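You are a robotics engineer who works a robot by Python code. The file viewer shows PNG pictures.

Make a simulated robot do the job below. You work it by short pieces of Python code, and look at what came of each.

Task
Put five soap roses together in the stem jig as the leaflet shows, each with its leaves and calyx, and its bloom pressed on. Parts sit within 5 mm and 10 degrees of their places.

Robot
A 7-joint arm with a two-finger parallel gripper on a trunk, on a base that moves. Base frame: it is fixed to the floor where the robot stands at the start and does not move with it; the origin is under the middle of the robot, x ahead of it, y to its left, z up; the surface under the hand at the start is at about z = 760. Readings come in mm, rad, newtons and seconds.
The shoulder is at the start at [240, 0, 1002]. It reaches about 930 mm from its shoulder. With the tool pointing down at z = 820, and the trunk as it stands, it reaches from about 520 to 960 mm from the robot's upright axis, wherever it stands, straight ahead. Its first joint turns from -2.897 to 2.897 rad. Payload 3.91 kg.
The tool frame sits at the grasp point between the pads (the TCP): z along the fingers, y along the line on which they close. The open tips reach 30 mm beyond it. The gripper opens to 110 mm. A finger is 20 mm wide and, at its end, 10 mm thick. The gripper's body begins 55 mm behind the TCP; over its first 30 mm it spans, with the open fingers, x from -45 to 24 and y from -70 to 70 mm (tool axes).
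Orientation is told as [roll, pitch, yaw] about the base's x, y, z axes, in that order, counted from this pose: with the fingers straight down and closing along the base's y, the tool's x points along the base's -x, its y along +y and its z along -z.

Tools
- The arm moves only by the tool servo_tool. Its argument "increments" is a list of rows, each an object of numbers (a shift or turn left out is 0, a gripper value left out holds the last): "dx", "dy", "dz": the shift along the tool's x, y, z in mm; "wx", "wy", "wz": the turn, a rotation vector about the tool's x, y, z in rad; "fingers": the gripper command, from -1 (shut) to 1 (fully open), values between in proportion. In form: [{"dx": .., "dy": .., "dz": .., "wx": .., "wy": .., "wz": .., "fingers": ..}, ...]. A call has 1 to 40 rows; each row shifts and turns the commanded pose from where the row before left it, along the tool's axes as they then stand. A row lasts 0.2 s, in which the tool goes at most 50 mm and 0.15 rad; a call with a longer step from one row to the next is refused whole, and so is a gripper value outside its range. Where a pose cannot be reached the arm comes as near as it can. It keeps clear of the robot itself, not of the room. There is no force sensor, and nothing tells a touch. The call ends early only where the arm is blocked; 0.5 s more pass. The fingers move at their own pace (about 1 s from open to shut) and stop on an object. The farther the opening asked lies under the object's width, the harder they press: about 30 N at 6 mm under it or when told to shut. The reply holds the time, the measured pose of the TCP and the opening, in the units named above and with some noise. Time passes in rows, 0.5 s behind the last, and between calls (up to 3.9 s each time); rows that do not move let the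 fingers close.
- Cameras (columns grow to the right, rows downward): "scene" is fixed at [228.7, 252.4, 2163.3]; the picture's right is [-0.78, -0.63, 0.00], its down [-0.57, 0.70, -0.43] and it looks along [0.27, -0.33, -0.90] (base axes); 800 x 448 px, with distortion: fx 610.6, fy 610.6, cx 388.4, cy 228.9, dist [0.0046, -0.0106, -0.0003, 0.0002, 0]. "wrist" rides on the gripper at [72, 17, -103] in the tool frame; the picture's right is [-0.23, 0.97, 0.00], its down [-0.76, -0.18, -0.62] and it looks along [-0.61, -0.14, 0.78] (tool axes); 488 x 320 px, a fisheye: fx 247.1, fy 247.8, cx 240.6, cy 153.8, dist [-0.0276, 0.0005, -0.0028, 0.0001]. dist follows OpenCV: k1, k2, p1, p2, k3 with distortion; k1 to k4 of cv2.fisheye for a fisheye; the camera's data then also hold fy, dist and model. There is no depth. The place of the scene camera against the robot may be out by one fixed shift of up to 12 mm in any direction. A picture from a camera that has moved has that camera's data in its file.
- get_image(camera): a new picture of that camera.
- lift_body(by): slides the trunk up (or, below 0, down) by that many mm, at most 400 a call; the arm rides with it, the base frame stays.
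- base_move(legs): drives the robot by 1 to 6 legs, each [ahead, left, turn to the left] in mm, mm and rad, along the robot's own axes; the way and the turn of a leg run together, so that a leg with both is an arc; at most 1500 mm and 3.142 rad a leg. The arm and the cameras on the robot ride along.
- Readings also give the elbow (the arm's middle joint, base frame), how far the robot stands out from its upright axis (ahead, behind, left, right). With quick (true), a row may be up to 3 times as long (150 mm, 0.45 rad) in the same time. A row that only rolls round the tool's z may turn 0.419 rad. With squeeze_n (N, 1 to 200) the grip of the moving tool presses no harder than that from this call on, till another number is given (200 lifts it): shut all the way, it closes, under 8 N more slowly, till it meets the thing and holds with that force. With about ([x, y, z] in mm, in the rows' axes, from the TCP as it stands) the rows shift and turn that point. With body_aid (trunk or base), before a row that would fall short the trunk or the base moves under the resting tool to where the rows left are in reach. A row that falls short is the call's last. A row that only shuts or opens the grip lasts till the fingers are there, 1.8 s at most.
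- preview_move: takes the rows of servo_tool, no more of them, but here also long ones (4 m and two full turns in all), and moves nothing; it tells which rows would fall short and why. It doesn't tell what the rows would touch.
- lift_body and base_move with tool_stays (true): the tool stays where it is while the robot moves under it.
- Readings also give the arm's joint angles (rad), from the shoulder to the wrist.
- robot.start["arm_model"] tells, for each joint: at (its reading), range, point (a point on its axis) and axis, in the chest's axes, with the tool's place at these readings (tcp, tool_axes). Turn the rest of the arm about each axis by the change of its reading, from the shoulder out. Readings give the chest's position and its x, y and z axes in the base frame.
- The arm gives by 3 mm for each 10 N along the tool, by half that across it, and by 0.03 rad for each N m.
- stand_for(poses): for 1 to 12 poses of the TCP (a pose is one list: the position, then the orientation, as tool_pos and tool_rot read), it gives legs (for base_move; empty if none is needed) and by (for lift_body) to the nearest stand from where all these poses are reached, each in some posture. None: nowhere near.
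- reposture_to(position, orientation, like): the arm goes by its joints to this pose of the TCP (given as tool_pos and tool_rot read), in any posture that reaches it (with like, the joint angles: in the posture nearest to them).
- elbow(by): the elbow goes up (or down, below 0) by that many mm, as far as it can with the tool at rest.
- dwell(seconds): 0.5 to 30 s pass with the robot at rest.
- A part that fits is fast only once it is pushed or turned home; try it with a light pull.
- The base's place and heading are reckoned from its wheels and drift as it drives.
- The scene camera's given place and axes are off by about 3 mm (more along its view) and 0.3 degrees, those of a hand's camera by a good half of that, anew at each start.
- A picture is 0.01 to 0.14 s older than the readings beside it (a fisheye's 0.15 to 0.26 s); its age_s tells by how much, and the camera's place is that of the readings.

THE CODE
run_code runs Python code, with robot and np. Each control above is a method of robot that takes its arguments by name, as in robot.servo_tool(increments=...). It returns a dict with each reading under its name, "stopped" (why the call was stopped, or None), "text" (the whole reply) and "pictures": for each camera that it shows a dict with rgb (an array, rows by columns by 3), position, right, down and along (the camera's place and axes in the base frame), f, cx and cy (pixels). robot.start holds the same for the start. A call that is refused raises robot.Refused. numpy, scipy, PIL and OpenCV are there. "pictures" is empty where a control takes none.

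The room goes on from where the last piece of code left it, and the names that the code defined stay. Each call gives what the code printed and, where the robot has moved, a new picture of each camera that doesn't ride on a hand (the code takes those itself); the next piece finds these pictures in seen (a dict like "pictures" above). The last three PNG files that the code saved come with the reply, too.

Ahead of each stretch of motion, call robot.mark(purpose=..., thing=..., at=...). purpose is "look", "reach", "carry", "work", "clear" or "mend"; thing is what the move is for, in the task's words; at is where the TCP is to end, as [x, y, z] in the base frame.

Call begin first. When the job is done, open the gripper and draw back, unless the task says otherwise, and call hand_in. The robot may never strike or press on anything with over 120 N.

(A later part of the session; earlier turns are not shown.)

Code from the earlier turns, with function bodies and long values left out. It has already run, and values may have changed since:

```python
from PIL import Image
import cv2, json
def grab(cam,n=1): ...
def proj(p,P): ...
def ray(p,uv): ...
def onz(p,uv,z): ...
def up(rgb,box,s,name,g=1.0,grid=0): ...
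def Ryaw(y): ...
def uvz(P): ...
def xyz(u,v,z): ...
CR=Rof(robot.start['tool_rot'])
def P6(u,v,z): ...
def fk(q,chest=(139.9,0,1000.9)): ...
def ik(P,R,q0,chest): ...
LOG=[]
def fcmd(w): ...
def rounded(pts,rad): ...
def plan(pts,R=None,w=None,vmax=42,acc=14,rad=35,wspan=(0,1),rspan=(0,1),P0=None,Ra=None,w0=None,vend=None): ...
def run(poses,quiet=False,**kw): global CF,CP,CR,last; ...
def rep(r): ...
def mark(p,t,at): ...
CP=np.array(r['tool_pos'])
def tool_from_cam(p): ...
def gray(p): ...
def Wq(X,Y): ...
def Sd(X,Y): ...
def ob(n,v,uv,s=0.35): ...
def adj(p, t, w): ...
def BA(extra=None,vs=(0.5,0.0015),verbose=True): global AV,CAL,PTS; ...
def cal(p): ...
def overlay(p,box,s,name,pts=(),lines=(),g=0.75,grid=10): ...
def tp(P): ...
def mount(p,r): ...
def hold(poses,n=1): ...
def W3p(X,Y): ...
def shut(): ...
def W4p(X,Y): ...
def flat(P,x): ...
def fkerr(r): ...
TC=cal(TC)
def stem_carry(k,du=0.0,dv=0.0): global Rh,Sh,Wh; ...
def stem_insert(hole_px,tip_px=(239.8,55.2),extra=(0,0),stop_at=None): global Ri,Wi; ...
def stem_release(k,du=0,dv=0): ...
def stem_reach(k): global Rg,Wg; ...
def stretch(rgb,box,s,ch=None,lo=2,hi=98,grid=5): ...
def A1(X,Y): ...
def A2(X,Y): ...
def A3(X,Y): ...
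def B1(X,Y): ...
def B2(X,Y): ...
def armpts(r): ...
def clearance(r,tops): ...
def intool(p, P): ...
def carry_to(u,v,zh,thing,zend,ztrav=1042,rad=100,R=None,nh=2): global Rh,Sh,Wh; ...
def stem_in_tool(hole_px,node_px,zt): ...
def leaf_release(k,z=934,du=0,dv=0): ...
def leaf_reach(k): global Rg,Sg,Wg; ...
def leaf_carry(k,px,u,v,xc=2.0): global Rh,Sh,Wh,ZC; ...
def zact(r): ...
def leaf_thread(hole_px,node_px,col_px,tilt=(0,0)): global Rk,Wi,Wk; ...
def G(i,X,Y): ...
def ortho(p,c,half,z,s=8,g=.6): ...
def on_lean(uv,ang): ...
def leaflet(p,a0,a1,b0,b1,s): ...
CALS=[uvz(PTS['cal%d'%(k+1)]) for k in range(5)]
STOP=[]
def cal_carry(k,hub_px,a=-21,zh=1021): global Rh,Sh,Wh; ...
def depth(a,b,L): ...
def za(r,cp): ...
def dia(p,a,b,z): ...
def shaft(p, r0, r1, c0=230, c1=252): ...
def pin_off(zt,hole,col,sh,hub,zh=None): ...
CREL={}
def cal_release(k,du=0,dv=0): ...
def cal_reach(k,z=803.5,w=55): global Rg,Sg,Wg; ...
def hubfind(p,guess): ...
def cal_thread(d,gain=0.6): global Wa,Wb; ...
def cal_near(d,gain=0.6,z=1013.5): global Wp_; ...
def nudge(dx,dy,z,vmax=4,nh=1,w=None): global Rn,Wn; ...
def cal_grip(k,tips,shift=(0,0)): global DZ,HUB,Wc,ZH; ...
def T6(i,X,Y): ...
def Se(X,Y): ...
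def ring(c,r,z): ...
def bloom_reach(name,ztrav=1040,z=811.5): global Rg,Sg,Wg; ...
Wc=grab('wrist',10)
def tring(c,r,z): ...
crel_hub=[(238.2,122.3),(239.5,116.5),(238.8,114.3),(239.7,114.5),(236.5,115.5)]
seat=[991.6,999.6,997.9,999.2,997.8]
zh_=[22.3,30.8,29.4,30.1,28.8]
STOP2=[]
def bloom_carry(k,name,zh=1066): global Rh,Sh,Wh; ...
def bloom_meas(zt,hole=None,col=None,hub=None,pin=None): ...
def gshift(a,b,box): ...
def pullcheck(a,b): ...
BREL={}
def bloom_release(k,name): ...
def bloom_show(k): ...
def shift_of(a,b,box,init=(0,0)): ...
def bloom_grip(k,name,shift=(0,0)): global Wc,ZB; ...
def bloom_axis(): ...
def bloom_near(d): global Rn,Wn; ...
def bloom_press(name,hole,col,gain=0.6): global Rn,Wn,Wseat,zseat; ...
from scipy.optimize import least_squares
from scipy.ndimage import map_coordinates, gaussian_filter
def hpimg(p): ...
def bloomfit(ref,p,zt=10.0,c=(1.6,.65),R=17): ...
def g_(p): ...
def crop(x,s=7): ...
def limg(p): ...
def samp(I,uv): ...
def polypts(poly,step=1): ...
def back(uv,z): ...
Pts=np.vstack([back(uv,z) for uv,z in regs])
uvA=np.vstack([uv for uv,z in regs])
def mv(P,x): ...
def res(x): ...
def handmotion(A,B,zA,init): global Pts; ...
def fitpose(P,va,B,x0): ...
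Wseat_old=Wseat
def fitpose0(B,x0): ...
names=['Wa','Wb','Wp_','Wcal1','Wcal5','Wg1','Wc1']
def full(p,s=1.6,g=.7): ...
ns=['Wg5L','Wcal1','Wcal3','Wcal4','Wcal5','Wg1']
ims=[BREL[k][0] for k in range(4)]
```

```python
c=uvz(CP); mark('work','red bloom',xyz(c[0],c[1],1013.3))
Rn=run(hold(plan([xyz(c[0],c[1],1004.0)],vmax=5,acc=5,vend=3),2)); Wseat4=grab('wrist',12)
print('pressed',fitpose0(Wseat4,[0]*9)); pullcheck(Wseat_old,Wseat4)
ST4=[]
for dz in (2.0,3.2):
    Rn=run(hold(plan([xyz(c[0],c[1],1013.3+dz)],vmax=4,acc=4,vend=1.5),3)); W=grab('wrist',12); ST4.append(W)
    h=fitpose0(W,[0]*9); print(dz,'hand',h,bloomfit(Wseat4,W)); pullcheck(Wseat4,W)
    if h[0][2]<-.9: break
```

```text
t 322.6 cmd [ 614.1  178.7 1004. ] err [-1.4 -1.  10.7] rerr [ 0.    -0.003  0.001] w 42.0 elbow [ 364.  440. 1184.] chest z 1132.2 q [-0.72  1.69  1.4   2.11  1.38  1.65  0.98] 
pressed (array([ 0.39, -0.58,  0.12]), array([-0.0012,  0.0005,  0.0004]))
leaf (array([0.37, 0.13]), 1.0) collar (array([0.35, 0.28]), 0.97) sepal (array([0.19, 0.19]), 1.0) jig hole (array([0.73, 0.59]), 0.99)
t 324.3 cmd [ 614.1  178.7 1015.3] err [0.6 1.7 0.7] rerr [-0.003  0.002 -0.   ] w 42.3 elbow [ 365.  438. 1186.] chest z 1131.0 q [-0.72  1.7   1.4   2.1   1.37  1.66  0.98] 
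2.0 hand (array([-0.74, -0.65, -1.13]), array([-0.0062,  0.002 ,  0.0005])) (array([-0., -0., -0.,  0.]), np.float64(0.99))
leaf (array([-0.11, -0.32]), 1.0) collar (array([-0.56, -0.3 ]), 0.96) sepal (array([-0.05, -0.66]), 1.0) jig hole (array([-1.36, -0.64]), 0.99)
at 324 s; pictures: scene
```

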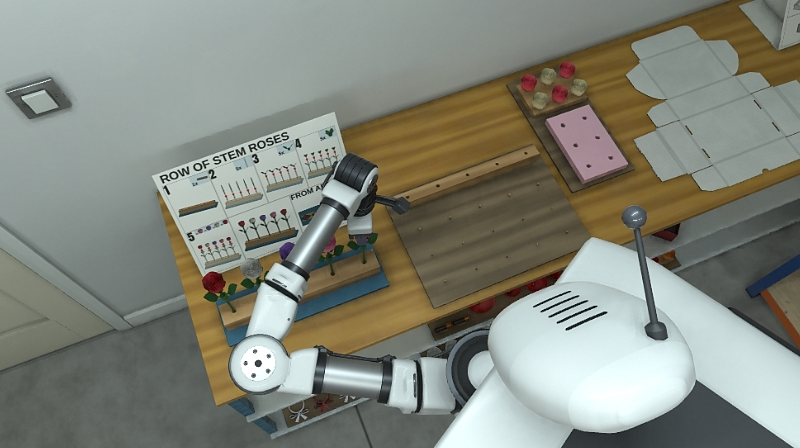

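```python
Image.fromarray(np.vstack([full(Wg,3,.7),full(Wc,3,.7)])).save('x4.png')
Image.fromarray(np.hstack([up(CREL[k][0]['rgb'],(195,30,295,170),6,None,g=0.55,grid=10) for k in (2,3,4)])).save('x5.png')
for k in CREL: print(k,uvz(CREL[k][2]).round(1),CREL[k][1]['tool_pos'])
print(crel_hub,seat,zh_,STOP,STOP2,CALS)
for P,R_,r in LOG:
    if 146<r['time_s']<222: print(r['time_s'],uvz(P).round(1),'err',(uvz(r['tool_pos'])-uvz(P)).round(1),'w',r['grip_width'])
```

```text
0 [613.1 498.6 990.5] [776.7, 141.2, 989.9]
1 [612.9 417.2 998.5] [739.0, 69.4, 999.7]
2 [613.3 339.9 997.1] [700.5, 0.4, 998.3]
3 [613.6 259.6 997.8] [662.1, -68.5, 997.5]
4 [613.8 179.2 996.5] [622.2, -138.4, 998.0]
[(238.2, 122.3), (239.5, 116.5), (238.8, 114.3), (239.7, 114.5), (236.5, 115.5)] [991.6, 999.6, 997.9, 999.2, 997.8] [22.3, 30.8, 29.4, 30.1, 28.8] [array([612.92030003, 498.13160363]), array([612.70632026, 416.58372038]), array([612.76342274, 335.99830961]), array([611.05963447, 258.70661919]), array([613.67829272, 175.11761268])] [array([612.82473466, 497.10706886]), array([613.25814183, 418.07850073]), array([612.68325765, 338.36026125]), array([612.42247816, 258.01502031]), array([614.8858367, 177.6308312])] [array([599.6583584 , -18.67375216, 774.58788839]), array([612.08520862, -85.49643693, 775.02840666]), array([ 605.80079246, -141.98619484,  775.32737912]), array([ 595.97720606, -200.2953628 ,  773.88022711]), array([ 597.91752345, -316.89793293,  774.56173881])]
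147.8 [601.8 -19.2 798.5] err [-1.3 -0.2 -0.6] w 55.0
149.2 [601.8 -19.2 798.5] err [-1.2 -0.1 -0.5] w 44.4
154.5 [ 614.   499.2 1021. ] err [-0.3  0.5  0.3] w 44.4
155.4 [ 612.4  498.3 1014.5] err [-0.6 -1.   0.5] w 44.4
156.1 [ 613.1  498.6 1012. ] err [ 0.  -0.9  2.5] w 44.4
157.1 [ 613.1  498.6 1004. ] err [-0.2 -0.1  0.1] w 44.4
158.4 [613.1 498.6 988. ] err [-0.5  0.2  3.8] w 44.4
159.3 [613.1 498.6 990.5] err [-1.8  0.9 -0.6] w 55.2
164.4 [612.6 -84.5 803.5] err [ 0.3 -1.   3.5] w 55.1
165.9 [612.6 -84.5 803.5] err [-1.5 -1.6  2.8] w 45.6
170.9 [ 613.   417.2 1026. ] err [-0.1  1.8  0.9] w 45.3
172.2 [ 612.9  417.2 1012. ] err [-0.9  0.4  0.7] w 45.3
173.3 [612.9 417.2 996. ] err [-0.4 -1.   3.1] w 45.3
174.3 [612.9 417.2 998.5] err [0.2 1.2 1.2] w 55.6
179.3 [ 606.3 -141.   803.5] err [-0.5 -1.7  1.9] w 55.6
180.5 [ 606.3 -141.   803.5] err [-0.5 -1.4  1.7] w 42.7
185.4 [ 613.5  337.1 1024.6] err [ 0.7 -0.7  1.6] w 42.4
186.1 [ 613.6  338.8 1020.6] err [-0.4  0.4  1.9] w 42.4
187.2 [ 613.3  339.9 1010.6] err [ 0.7 -1.   0.2] w 42.4
188.4 [613.3 339.9 994.6] err [-0.3  0.3  3.6] w 42.4
189.2 [613.3 339.9 997.1] err [-0.5 -0.5  1.2] w 54.5
194.3 [ 596.8 -199.5  803.5] err [-0.2 -1.1  2.7] w 54.5
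195.5 [ 596.8 -199.5  803.5] err [-0.1 -1.1  3. ] w 43.7
200.4 [ 611.7  259.5 1025.3] err [-1.6 -0.1  1.2] w 43.5
201.3 [ 613.5  259.5 1021.8] err [-1.4 -0.8  0.7] w 43.5
202.4 [ 613.6  259.6 1011.3] err [-1.8  0.6  1.8] w 43.5
203.7 [613.6 259.6 995.3] err [ 0.6 -1.4  4.7] w 43.5
204.4 [613.6 259.6 997.8] err [-1.1  0.9 -0.3] w 54.5
209.6 [ 599.1 -316.4  803.5] err [1.9 1.1 1.7] w 54.5
210.7 [ 595.9 -316.9  803.5] err [1.6 2.4 1.5] w 45.9
215.8 [ 614.7  176.2 1024. ] err [-1.7  0.5  1.2] w 45.9
216.5 [ 614.6  178.8 1020. ] err [1.3 0.1 0. ] w 45.9
217.6 [ 613.8  179.2 1010. ] err [-1.8  0.1  1.8] w 45.9
218.7 [613.8 179.2 994. ] err [-0.4 -0.5  3.7] w 45.9
219.7 [613.8 179.2 996.5] err [-2.3  0.8  1.5] w 54.6
at 324 s; pictures: x4.png, x5.png
```

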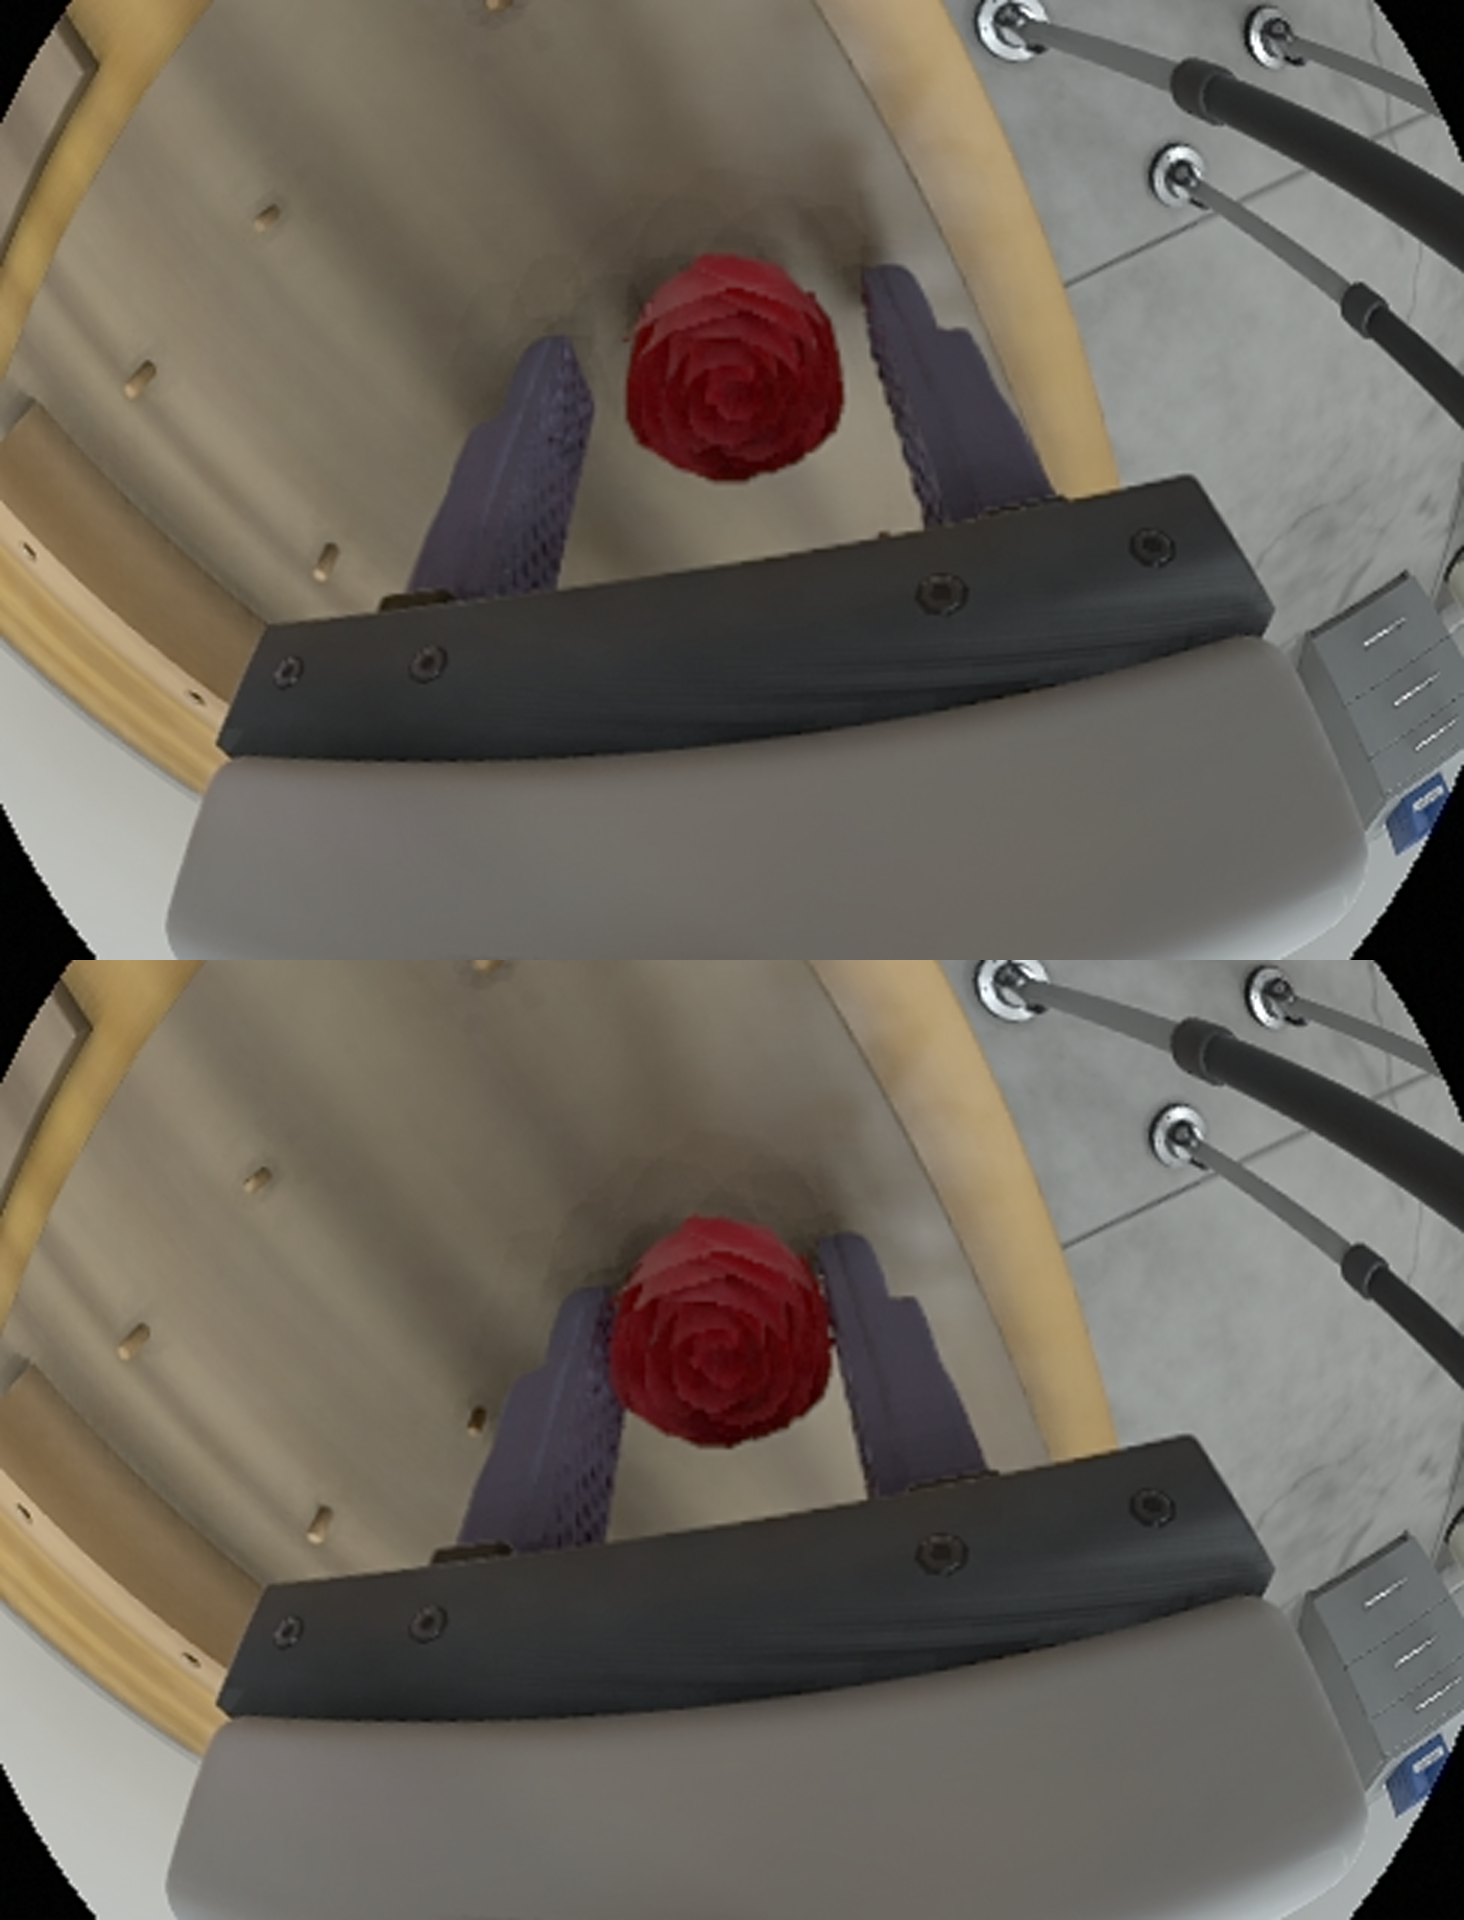

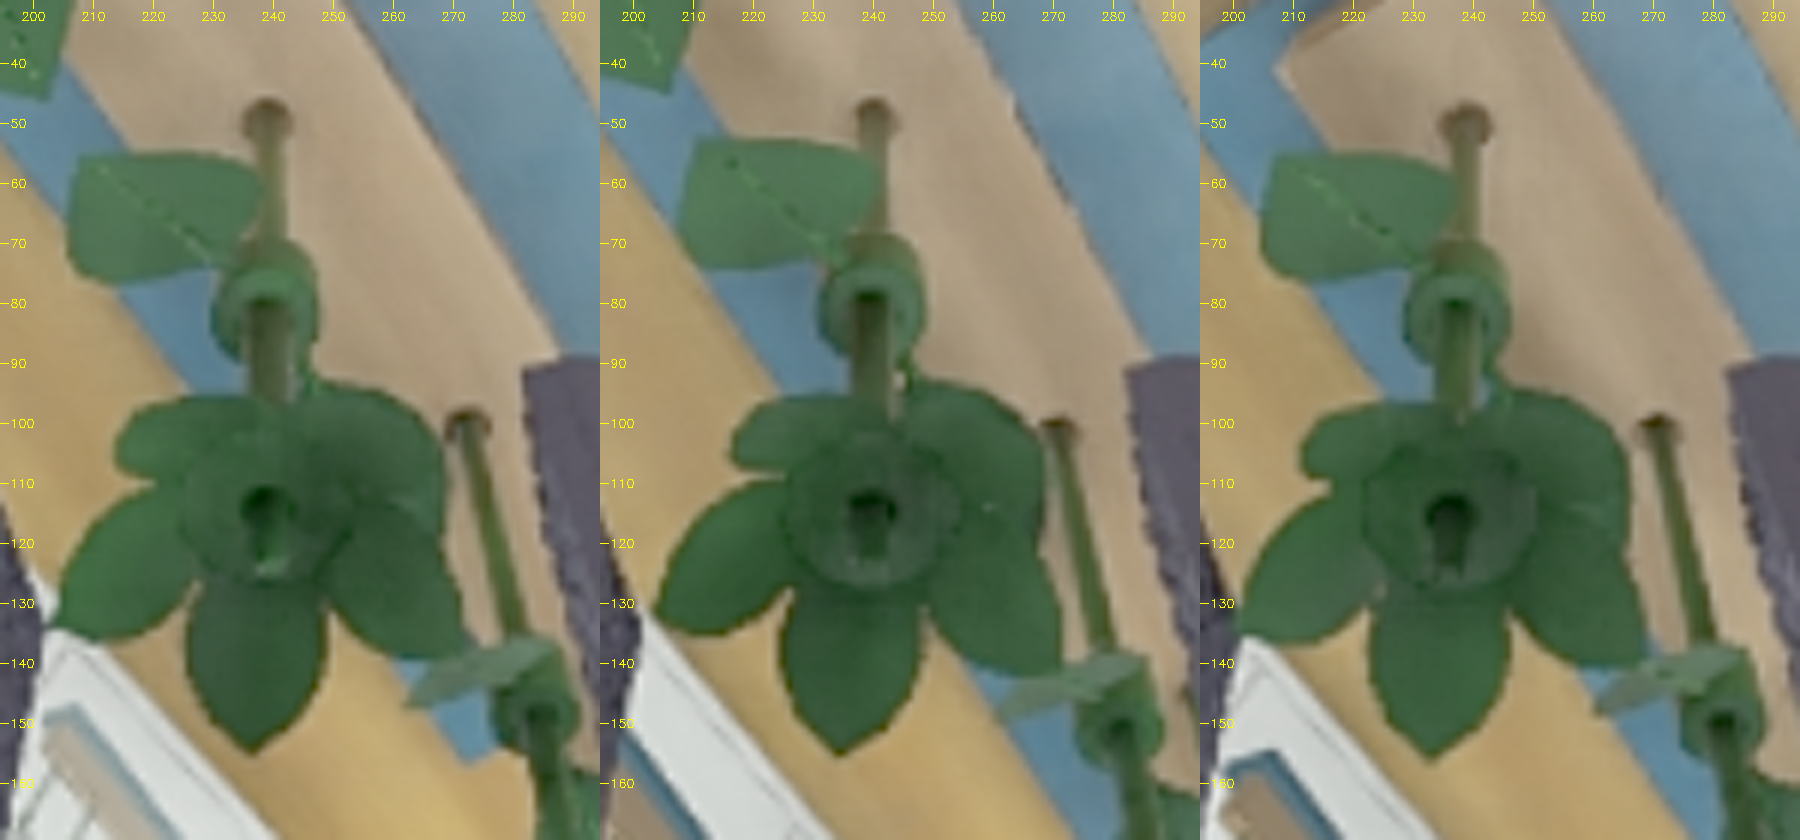

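```python
C4=CREL[4][0]
def fitposeM(B,x0,keep=None):
    k=np.ones(len(Pts),bool) if keep is None else keep
    for s_ in (5,2.5,0):
        I=gaussian_filter(limg(B),(s_,s_,0)) if s_ else limg(B)
        IA_=gaussian_filter(limg(Wseat_old),(s_,s_,0)) if s_ else limg(Wseat_old); va=samp(IA_,uvA[k])
        res=lambda x:(samp(I,proj(TC,mv(Pts[k],x)))-va-x[6:9]).ravel()
        r=least_squares(res,x0,x_scale=[1,1,1,.003,.003,.003,.01,.01,.01],jac='3-point',loss='soft_l1',f_scale=.03); x0=r.x
    return r.x,r.cost
XC,cc=fitposeM(C4,[0,0,15,0,0,0,0,0,0]); XH,ch=fitposeM(Wh,[0,-3,-50,-.008,.005,0,0,0,0]); print(XC[:6].round(3),cc,XH[:6].round(3),ch)
B3=BREL[3][0]
Image.fromarray(np.hstack([up(C4['rgb'],(190,85,290,165),10,None,g=0.5,grid=5),up(Wh['rgb'],(205,50,285,130),10,None,g=0.5,grid=5)])).save('x6.png')
Image.fromarray(np.hstack([up(Wseat4['rgb'],(185,75,300,145),12,None,g=0.45,grid=5)])).save('x7.png')
```

```text
[ 2.5240e+00  2.0640e+00  1.1573e+01  2.0000e-03 -1.3000e-02  1.0000e-03] 24.349289902924216 [ 6.4000e-01 -3.3110e+00 -5.0599e+01 -9.0000e-03  5.0000e-03  2.0000e-03] 12.545297457287777
at 324 s; pictures: x6.png, x7.png
```

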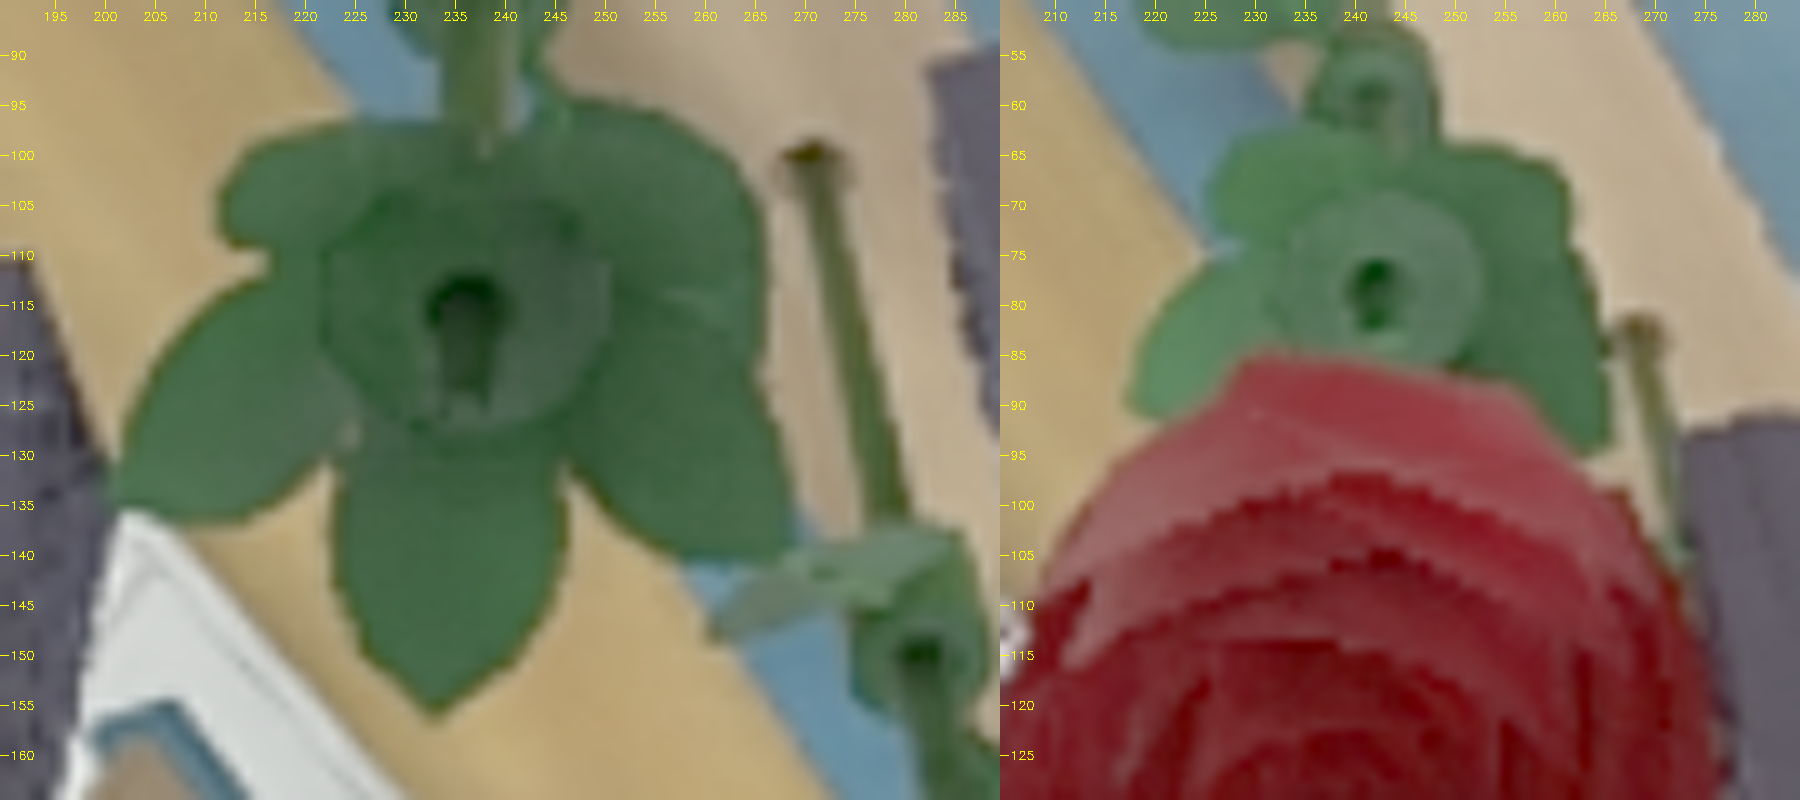

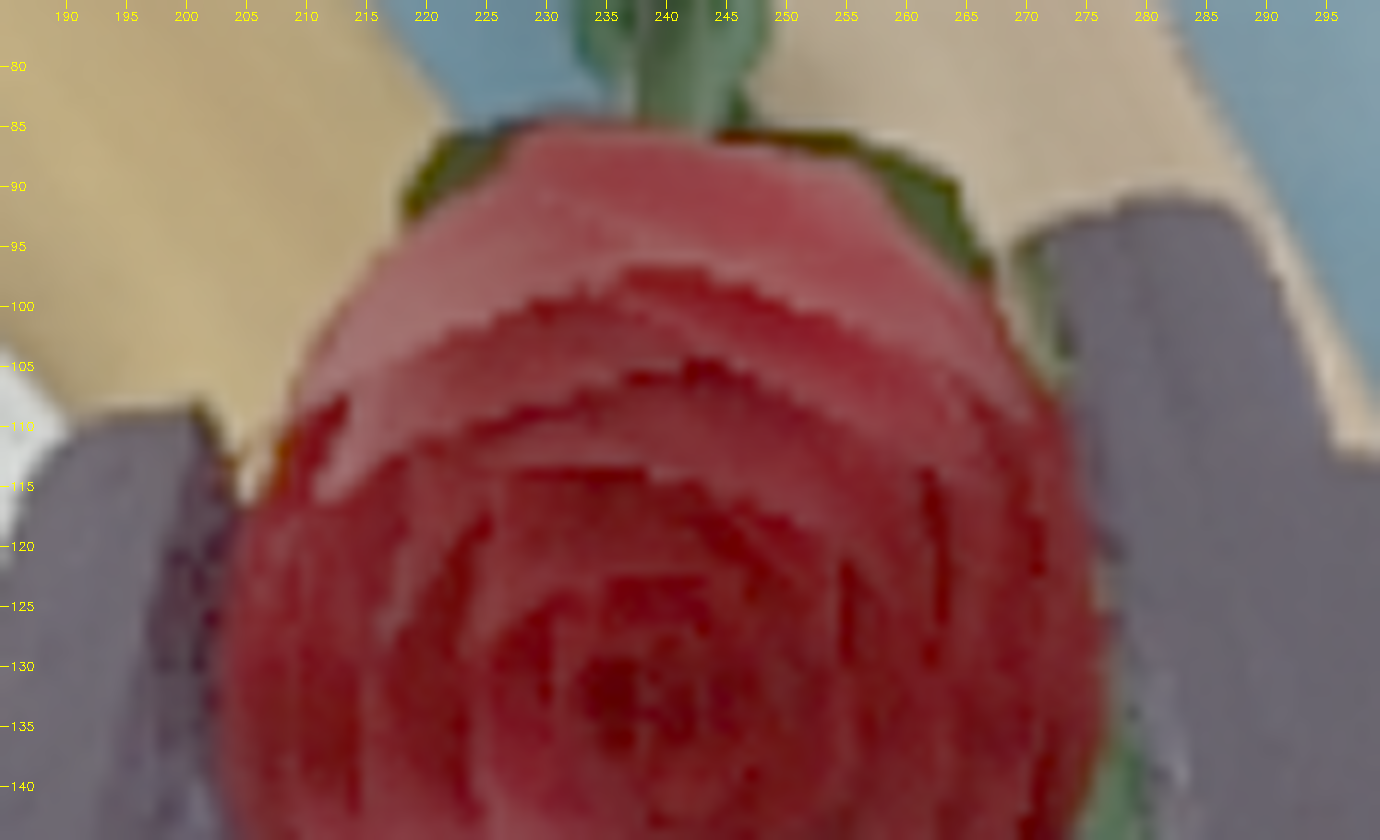

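```python
keep=~((uvA[:,0]>268)&(uvA[:,0]<345)&(uvA[:,1]>70))
XC,cc=fitposeM(C4,[0,0,15,0,0,0,0,0,0],keep); print(XC[:6].round(3),cc)
XC2,cc=fitposeM(C4,[-1,2,15,0,-0.003,0,0,0,0],keep); print(XC2[:6].round(3),cc)
def model(x):
    c=x[:3]; R_,h,yaw,hp=x[3:7]
    a=yaw+np.radians([180,252,108])
    tips=c+np.c_[R_*np.cos(a),R_*np.sin(a),-h*np.ones(3)]
    return np.vstack([c,tips,c-[0,0,hp]])
oC=np.array([(236.3,115.8),(233,156.5),(200.3,135.5),(269.5,140.3),(236,124.3)])
oH=np.array([(242.3,78.3),(217,90.5),(265.7,94.8),(242,83.5)])
def res(x,XC):
    M=model(x); M2=M+np.r_[x[7:9],0]
    return np.r_[(proj(TC,mv(M2,XC))-oC).ravel(),(proj(TC,mv(M[[0,2,3,4]],XH))-oH).ravel(),x[7:9]*.3]
for X_ in (XC,np.r_[XC[:2],15.3,XC[3:]]):
    r=least_squares(res,[2,0,45,24,12,.2,11,0,0],args=(X_,)); print(r.x.round(2),np.abs(r.fun).max().round(2)); print(model(r.x).round(1))
# fingertip corners in the same camera model
for px,y in (((272.5,93),21.3),((201.5,108.5),-21.3)):
    v=ray(TC,px); P=TC['position']+v*(y-TC['position'][1])/v[1]; print(P.round(1), onz(TC,px,30).round(1))
```

```text
[ 1.8400e+00  2.2000e+00  1.1772e+01  2.0000e-03 -1.0000e-02 -2.0000e-03] 9.903342935602298
[ 1.8400e+00  2.2000e+00  1.1772e+01  2.0000e-03 -1.0000e-02 -2.0000e-03] 9.903342932634308
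[ 4.14  0.19 34.9  20.32 13.73  0.32  9.87  2.03  1.2 ] 0.61
[[  4.1   0.2  34.9]
 [-15.1  -6.3  21.2]
 [  4.3 -20.1  21.2]
 [ -7.9  16.5  21.2]
 [  4.1   0.2  25. ]]
[ 0.26 -0.58 45.4  21.45 14.49  0.32 10.41  1.99  0.92] 0.6
[[  0.3  -0.6  45.4]
 [-20.1  -7.4  30.9]
 [  0.4 -22.   30.9]
 [-12.5  16.7  30.9]
 [  0.3  -0.6  35. ]]
[ 32.9  21.3 -16.3] [11.1 22.9 30. ]
[ 11.  -21.3  29.5] [ 10.8 -21.4  30. ]
at 324 s; pictures: none, as the robot has not moved
```

```python
c=uvz(CP); Pn=xyz(c[0],c[1],1021.3); mark('mend','red bloom',Pn)
Rn=run([(CP,CR,fcmd(52)),(CP,CR,None),(xyz(c[0],c[1],1019),CR,None),(Pn,CR,None),(Pn,CR,None),(Pn,CR,None),(Pn,CR,None)])
Wopen=grab('wrist',14)
Xo,cc=fitposeM(Wopen,[0,0,-7,0,0,0,0,0,0],keep); bf=bloomfit(Wseat4,Wopen); print('hand',Xo[:6].round(3),cc,'bloom in hand',bf,'-> bloom lower than at the stop by',round(bf[0][2]+Xo[2],2))
Image.fromarray(np.hstack([up(p['rgb'],(185,35,300,175),7,None,g=0.5,grid=5) for p in (Wseat4,Wopen)])).save('x7.png')
```

```text
t 326.3 cmd [ 614.1  178.7 1021.3] err [ 0.3  1.2 -0.5] rerr [-0.003  0.002 -0.   ] w 52.0 elbow [ 363.  435. 1184.] chest z 1131.0 q [-0.72  1.7   1.39  2.1   1.36  1.66  0.98] 
hand [-7.510e-01 -1.226e+00 -6.024e+00 -7.000e-03  2.000e-03  1.000e-03] 2.9912227783600702 bloom in hand (array([ 2.43, -2.34,  5.12,  0.04]), np.float64(0.82)) -> bloom lower than at the stop by -0.9
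at 326 s; pictures: scene, x7.png
```

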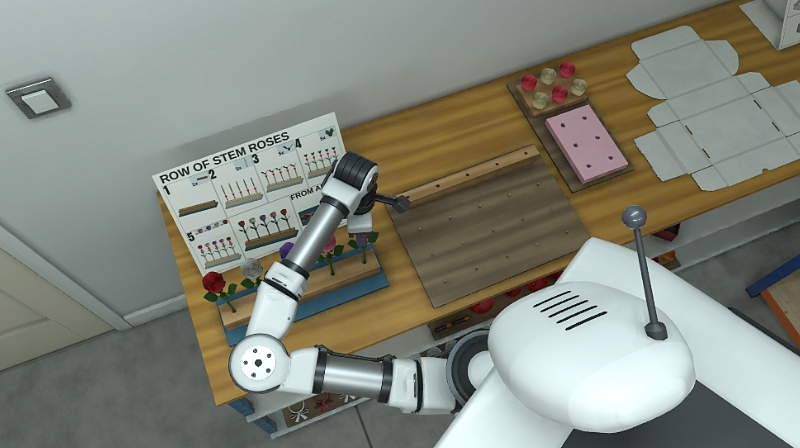

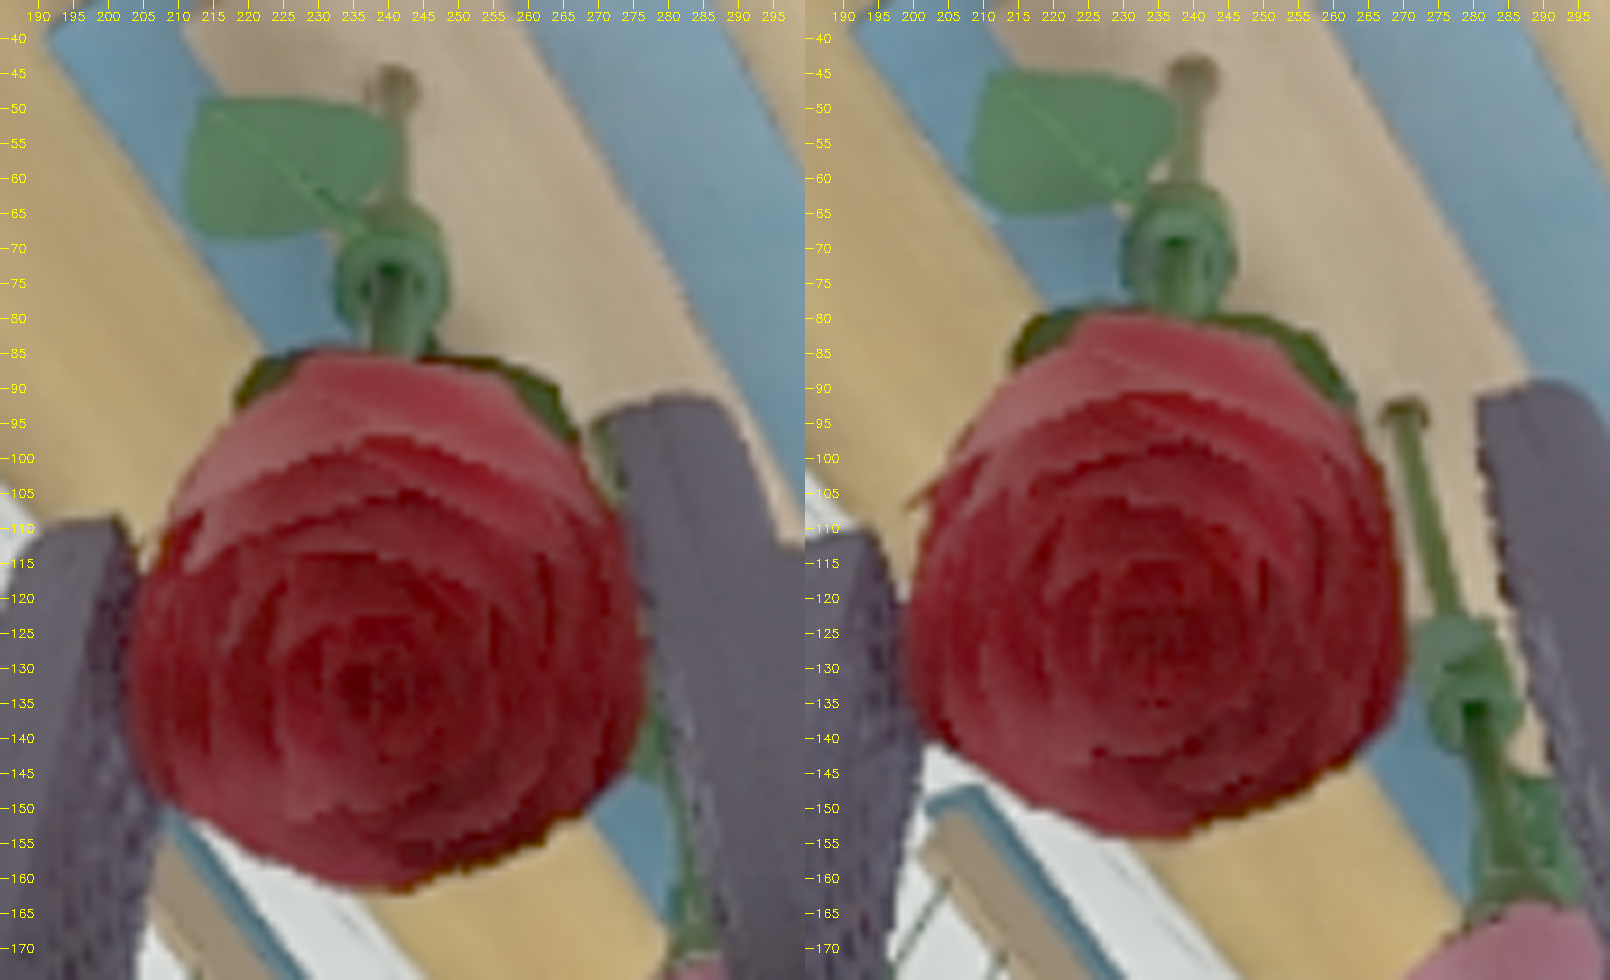

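```python
c=uvz(CP); mark('work','red bloom',xyz(c[0],c[1],1018))
Rn=run([(CP,CR,-1.0)],squeeze_n=22); Wc2=grab('wrist',14)
Xg,cc=fitposeM(Wc2,[0,0,-7,0,0,0,0,0,0],keep); bf=bloomfit(Wseat4,Wc2); print('hand',Xg[:6].round(3),'bloom in hand',bf,'-> lower than stop by',round(bf[0][2]+Xg[2],2))
Rn=run(hold(plan([xyz(c[0],c[1],1009.0)],vmax=4,acc=4,vend=2.5),3)); Wseat5=grab('wrist',14)
Xs,cc=fitposeM(Wseat5,[0,0,-5,0,0,0,0,0,0],keep); bf=bloomfit(Wseat4,Wseat5); print('hand',Xs[:6].round(3),'bloom in hand',bf,bloomfit(Wc2,Wseat5),'-> lower than stop by',round(bf[0][2]+Xs[2],2)); pullcheck(Wc2,Wseat5)
Image.fromarray(np.hstack([up(p['rgb'],(185,35,300,175),7,None,g=0.5,grid=5) for p in (Wc2,Wseat5)])).save('x7.png')
```

```text
t 327.6 cmd [ 614.1  178.7 1021.3] err [ 0.3  1.2 -0.5] rerr [-0.003  0.002 -0.   ] w 41.8 elbow [ 363.  435. 1184.] chest z 1131.0 q [-0.72  1.7   1.39  2.1   1.36  1.66  0.98] 
hand [-6.750e-01 -1.264e+00 -6.128e+00 -6.000e-03  2.000e-03  1.000e-03] bloom in hand (array([ 2.3 , -0.02,  5.34,  0.01]), np.float64(0.84)) -> lower than stop by -0.79
t 329.1 cmd [ 614.1  178.7 1009. ] err [-1.2 -1.5  9.8] rerr [-0.    -0.004 -0.   ] w 41.8 elbow [ 365.  439. 1181.] chest z 1132.0 q [-0.72  1.7   1.39  2.1   1.37  1.66  0.98] 
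hand [ 4.650e-01 -2.600e-02 -4.353e+00 -1.000e-03 -1.000e-03  1.000e-03] bloom in hand (array([2.32, 0.  , 5.31, 0.01]), np.float64(0.84)) (array([ 0.02,  0.01, -0.07, -0.  ]), np.float64(0.99)) -> lower than stop by 0.96
leaf (array([-0.35,  0.4 ]), 0.99) collar (array([-0.18,  0.4 ]), 0.98) sepal (array([-0.57,  0.39]), 1.0) jig hole (array([0.21, 0.66]), 0.99)
at 329 s; pictures: scene, x7.png
```

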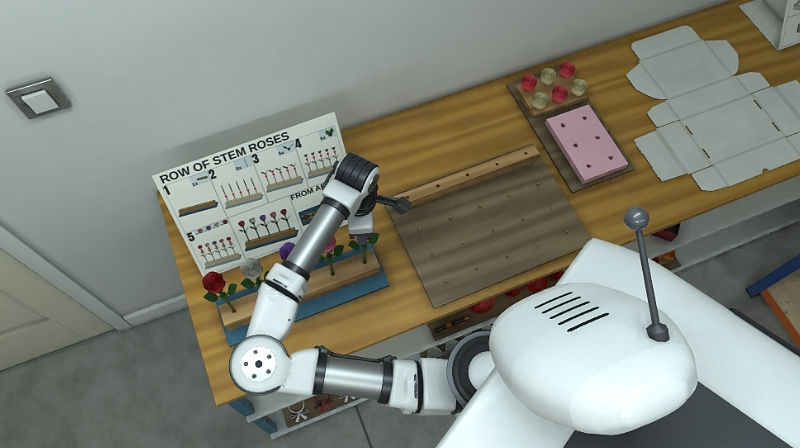

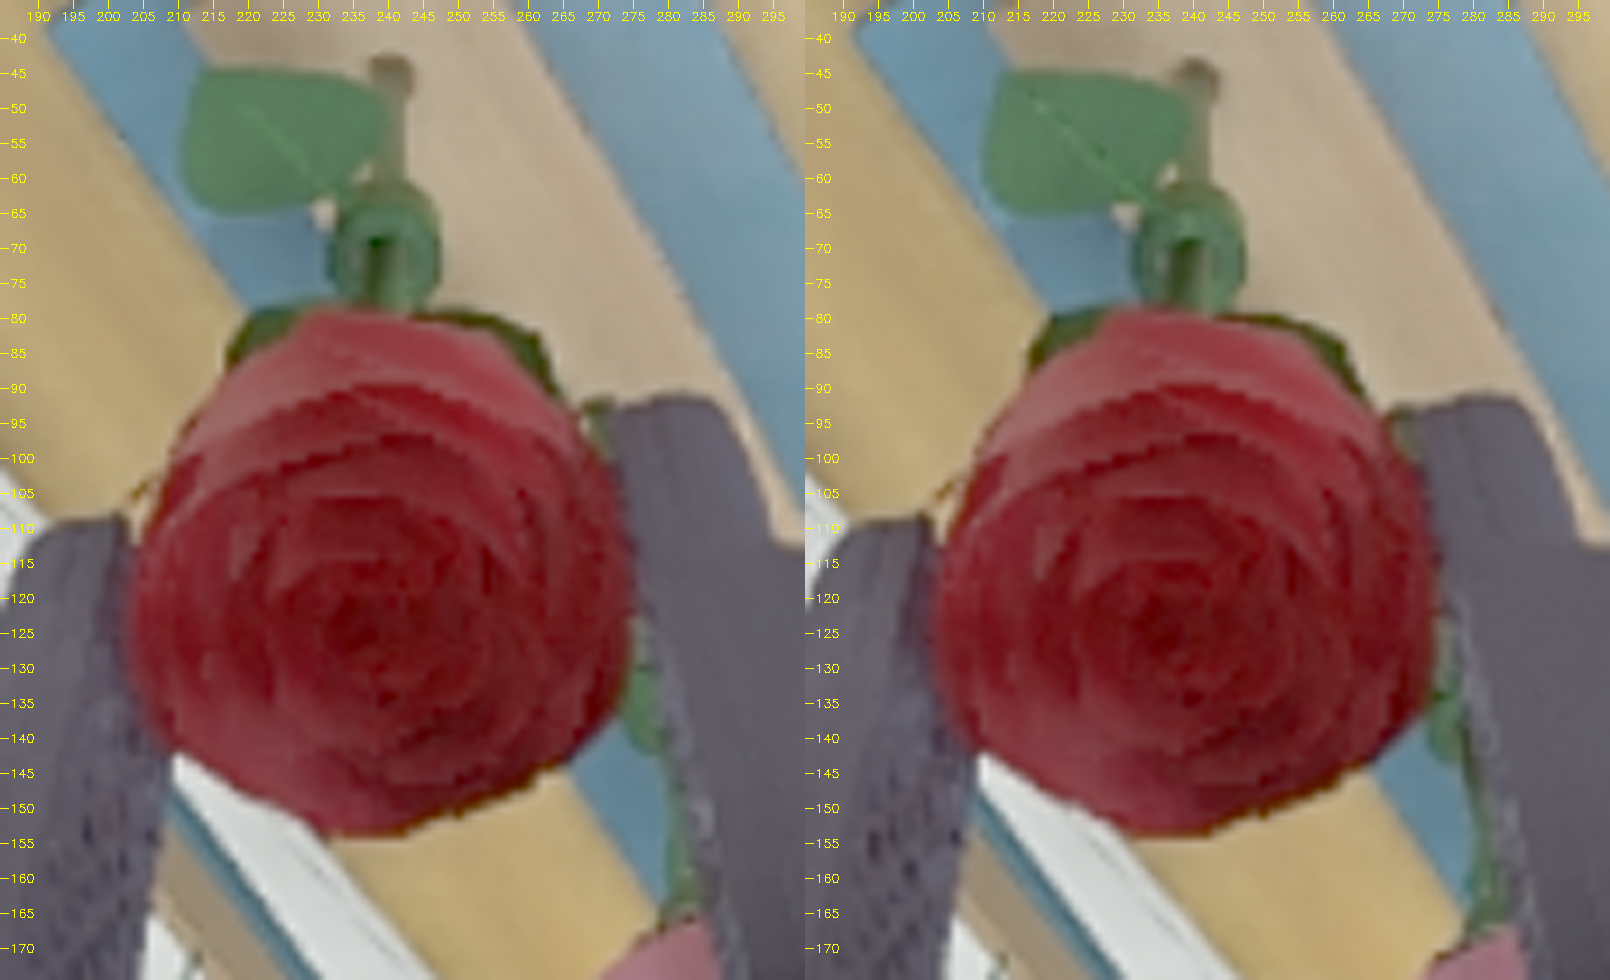

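```python
c=uvz(CP)
Rn=run(hold(plan([xyz(c[0],c[1],1024.0)],vmax=4,acc=4,vend=2),3)); Wn=grab('wrist',14)
Xl,cc=fitposeM(Wn,[0,0,-9,0,0,0,0,0,0],keep); print('hand',Xl[:6].round(3),'lift',round(Xs[2]-Xl[2],2),bloomfit(Wseat5,Wn))
print('leaf',gshift(Wseat5,Wn,(206,52,222,68)),'collar',gshift(Wseat5,Wn,(228,60,249,76)),'sepal',gshift(Wseat5,Wn,(213,74,225,84)))
Image.fromarray(np.hstack([up(p['rgb'],(205,35,275,105),10,None,g=0.6,grid=5) for p in (Wseat5,Wn)])).save('w.png')
```

```text
t 330.8 cmd [ 614.1  178.7 1024. ] err [-1.1  0.6 -0.2] rerr [-0.002  0.001  0.002] w 41.8 elbow [ 366.  441. 1187.] chest z 1131.3 q [-0.72  1.71  1.38  2.1   1.35  1.66  0.98] 
hand [-7.010e-01 -1.161e+00 -9.240e+00 -8.000e-03  4.000e-03  2.000e-03] lift 4.89 (array([-0.03,  0.  ,  0.04, -0.  ]), np.float64(0.99))
leaf (array([-0.14, -0.11]), 0.99) collar (array([-0.26,  0.18]), 0.98) sepal (array([-0.05, -0.08]), 1.0)
at 331 s; pictures: scene, w.png
```

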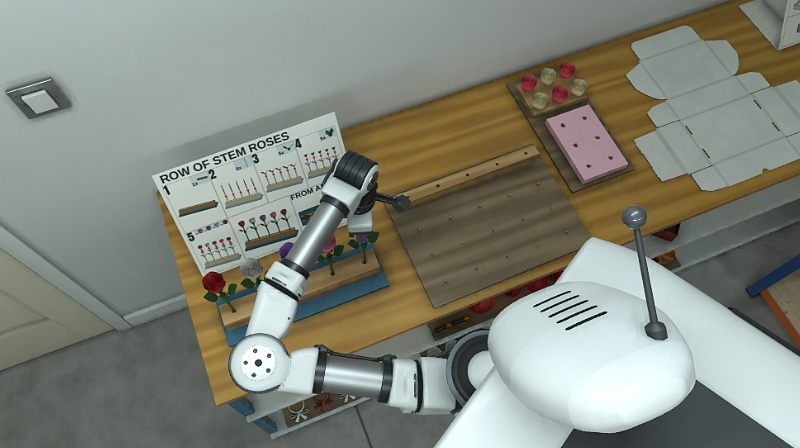

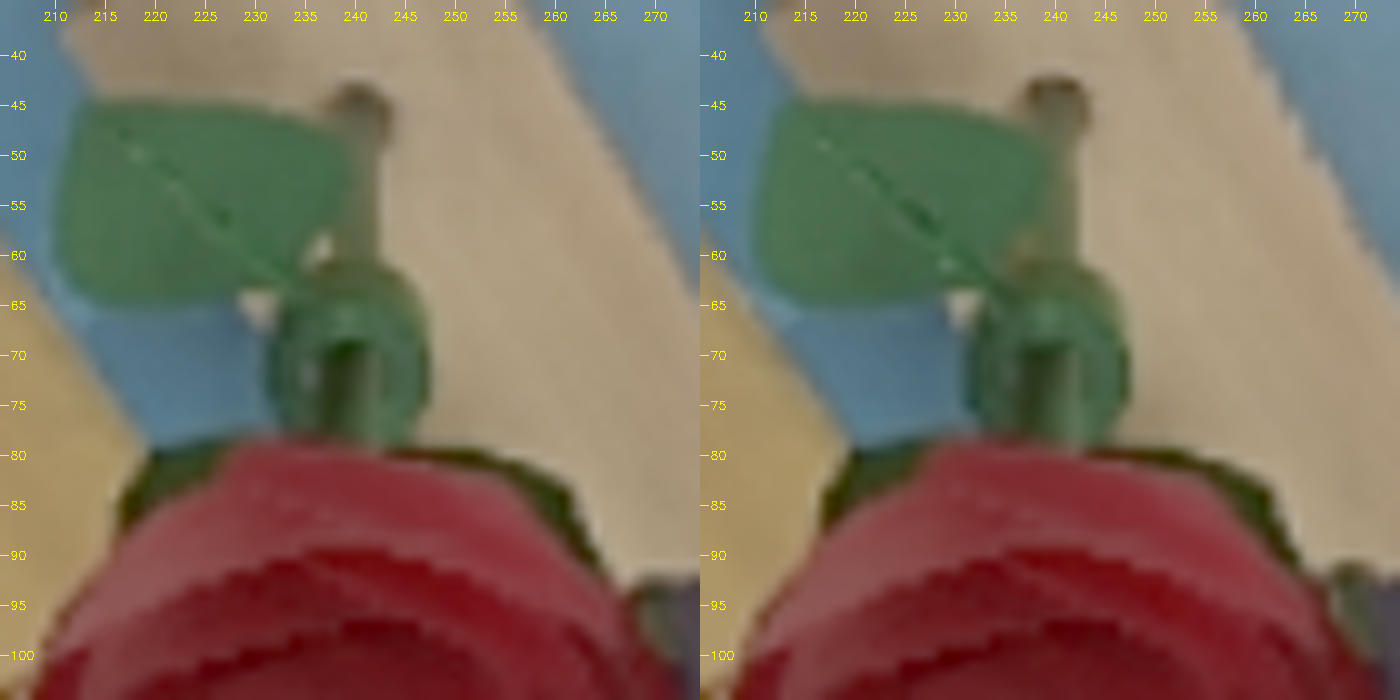

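```python
ROSE={3:(613.0,258.8),2:(614.0,339.8),1:(613.6,419.5),0:(613.6,498.3)}
ZG=1021.0
FIN={}
def put_and_slide(name,zs,k_next,name_next):
    global Wg,Rg
    c=uvz(CP); Pd=xyz(c[0],c[1],zs-1.8); mark('carry',name+' bloom',xyz(c[0],c[1],zs))
    r=run(hold(plan([Pd],vmax=5,acc=5,vend=2),1))
    P=xyz(*ROSE[k_next],ZG); mark('mend',name_next+' bloom',P)
    Pz=xyz(c[0],c[1],zs-.8)
    r=run([(Pz,CR,fcmd(84)),(Pz,CR,None),(Pz,CR,None),(Pz,CR,None)]); FIN[k_next+1]=(grab('wrist',8),r)
    assert r['grip_width']>70
    poses=plan([P],vmax=24,acc=8,vend=4)
    Rg=run(hold(poses,2)); Wg=grab('wrist',12); print(bloomfit(Wc2,Wg))
    Image.fromarray(np.hstack([up(p['rgb'],(160,0,330,190),5,None,g=0.55,grid=10) for p in (FIN[k_next+1][0],Wg)])).save('w.png')
print(CR.round(3), uvz(CP+CR@[1,0,0])-uvz(CP), uvz(CP+CR@[0,1,0])-uvz(CP))
put_and_slide('red',1018.4,3,'pink')
```

```text
[[-0.731 -0.683  0.   ]
 [-0.683  0.731 -0.   ]
 [-0.     0.    -1.   ]] [-0.30901699 -0.95105652  0.        ] [-0.95105652  0.30901699  0.        ]
t 331.9 cmd [ 614.1  178.7 1016.6] err [0.8 1.3 1.8] rerr [-0.004  0.001  0.002] w 41.8 elbow [ 364.  440. 1184.] chest z 1131.4 q [-0.72  1.7   1.39  2.1   1.36  1.66  0.99] 
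t 333.1 cmd [ 614.1  178.7 1017.6] err [0.6 0.5 0.1] rerr [-0.004  0.001  0.002] w 84.3 elbow [ 362.  438. 1183.] chest z 1131.3 q [-0.72  1.7   1.39  2.1   1.37  1.66  0.98] 
t 335.2 cmd [ 613.   258.8 1021. ] err [-1.  -1.1 -2.2] rerr [-0.004  0.001  0.002] w 84.3 elbow [ 315.  460. 1179.] chest z 1131.3 q [-0.87  1.68  1.39  2.04  1.39  1.68  1.19] 
(array([-3.63, -1.76,  0.73, -0.01]), np.float64(0.86))
at 335 s; pictures: scene, w.png
```

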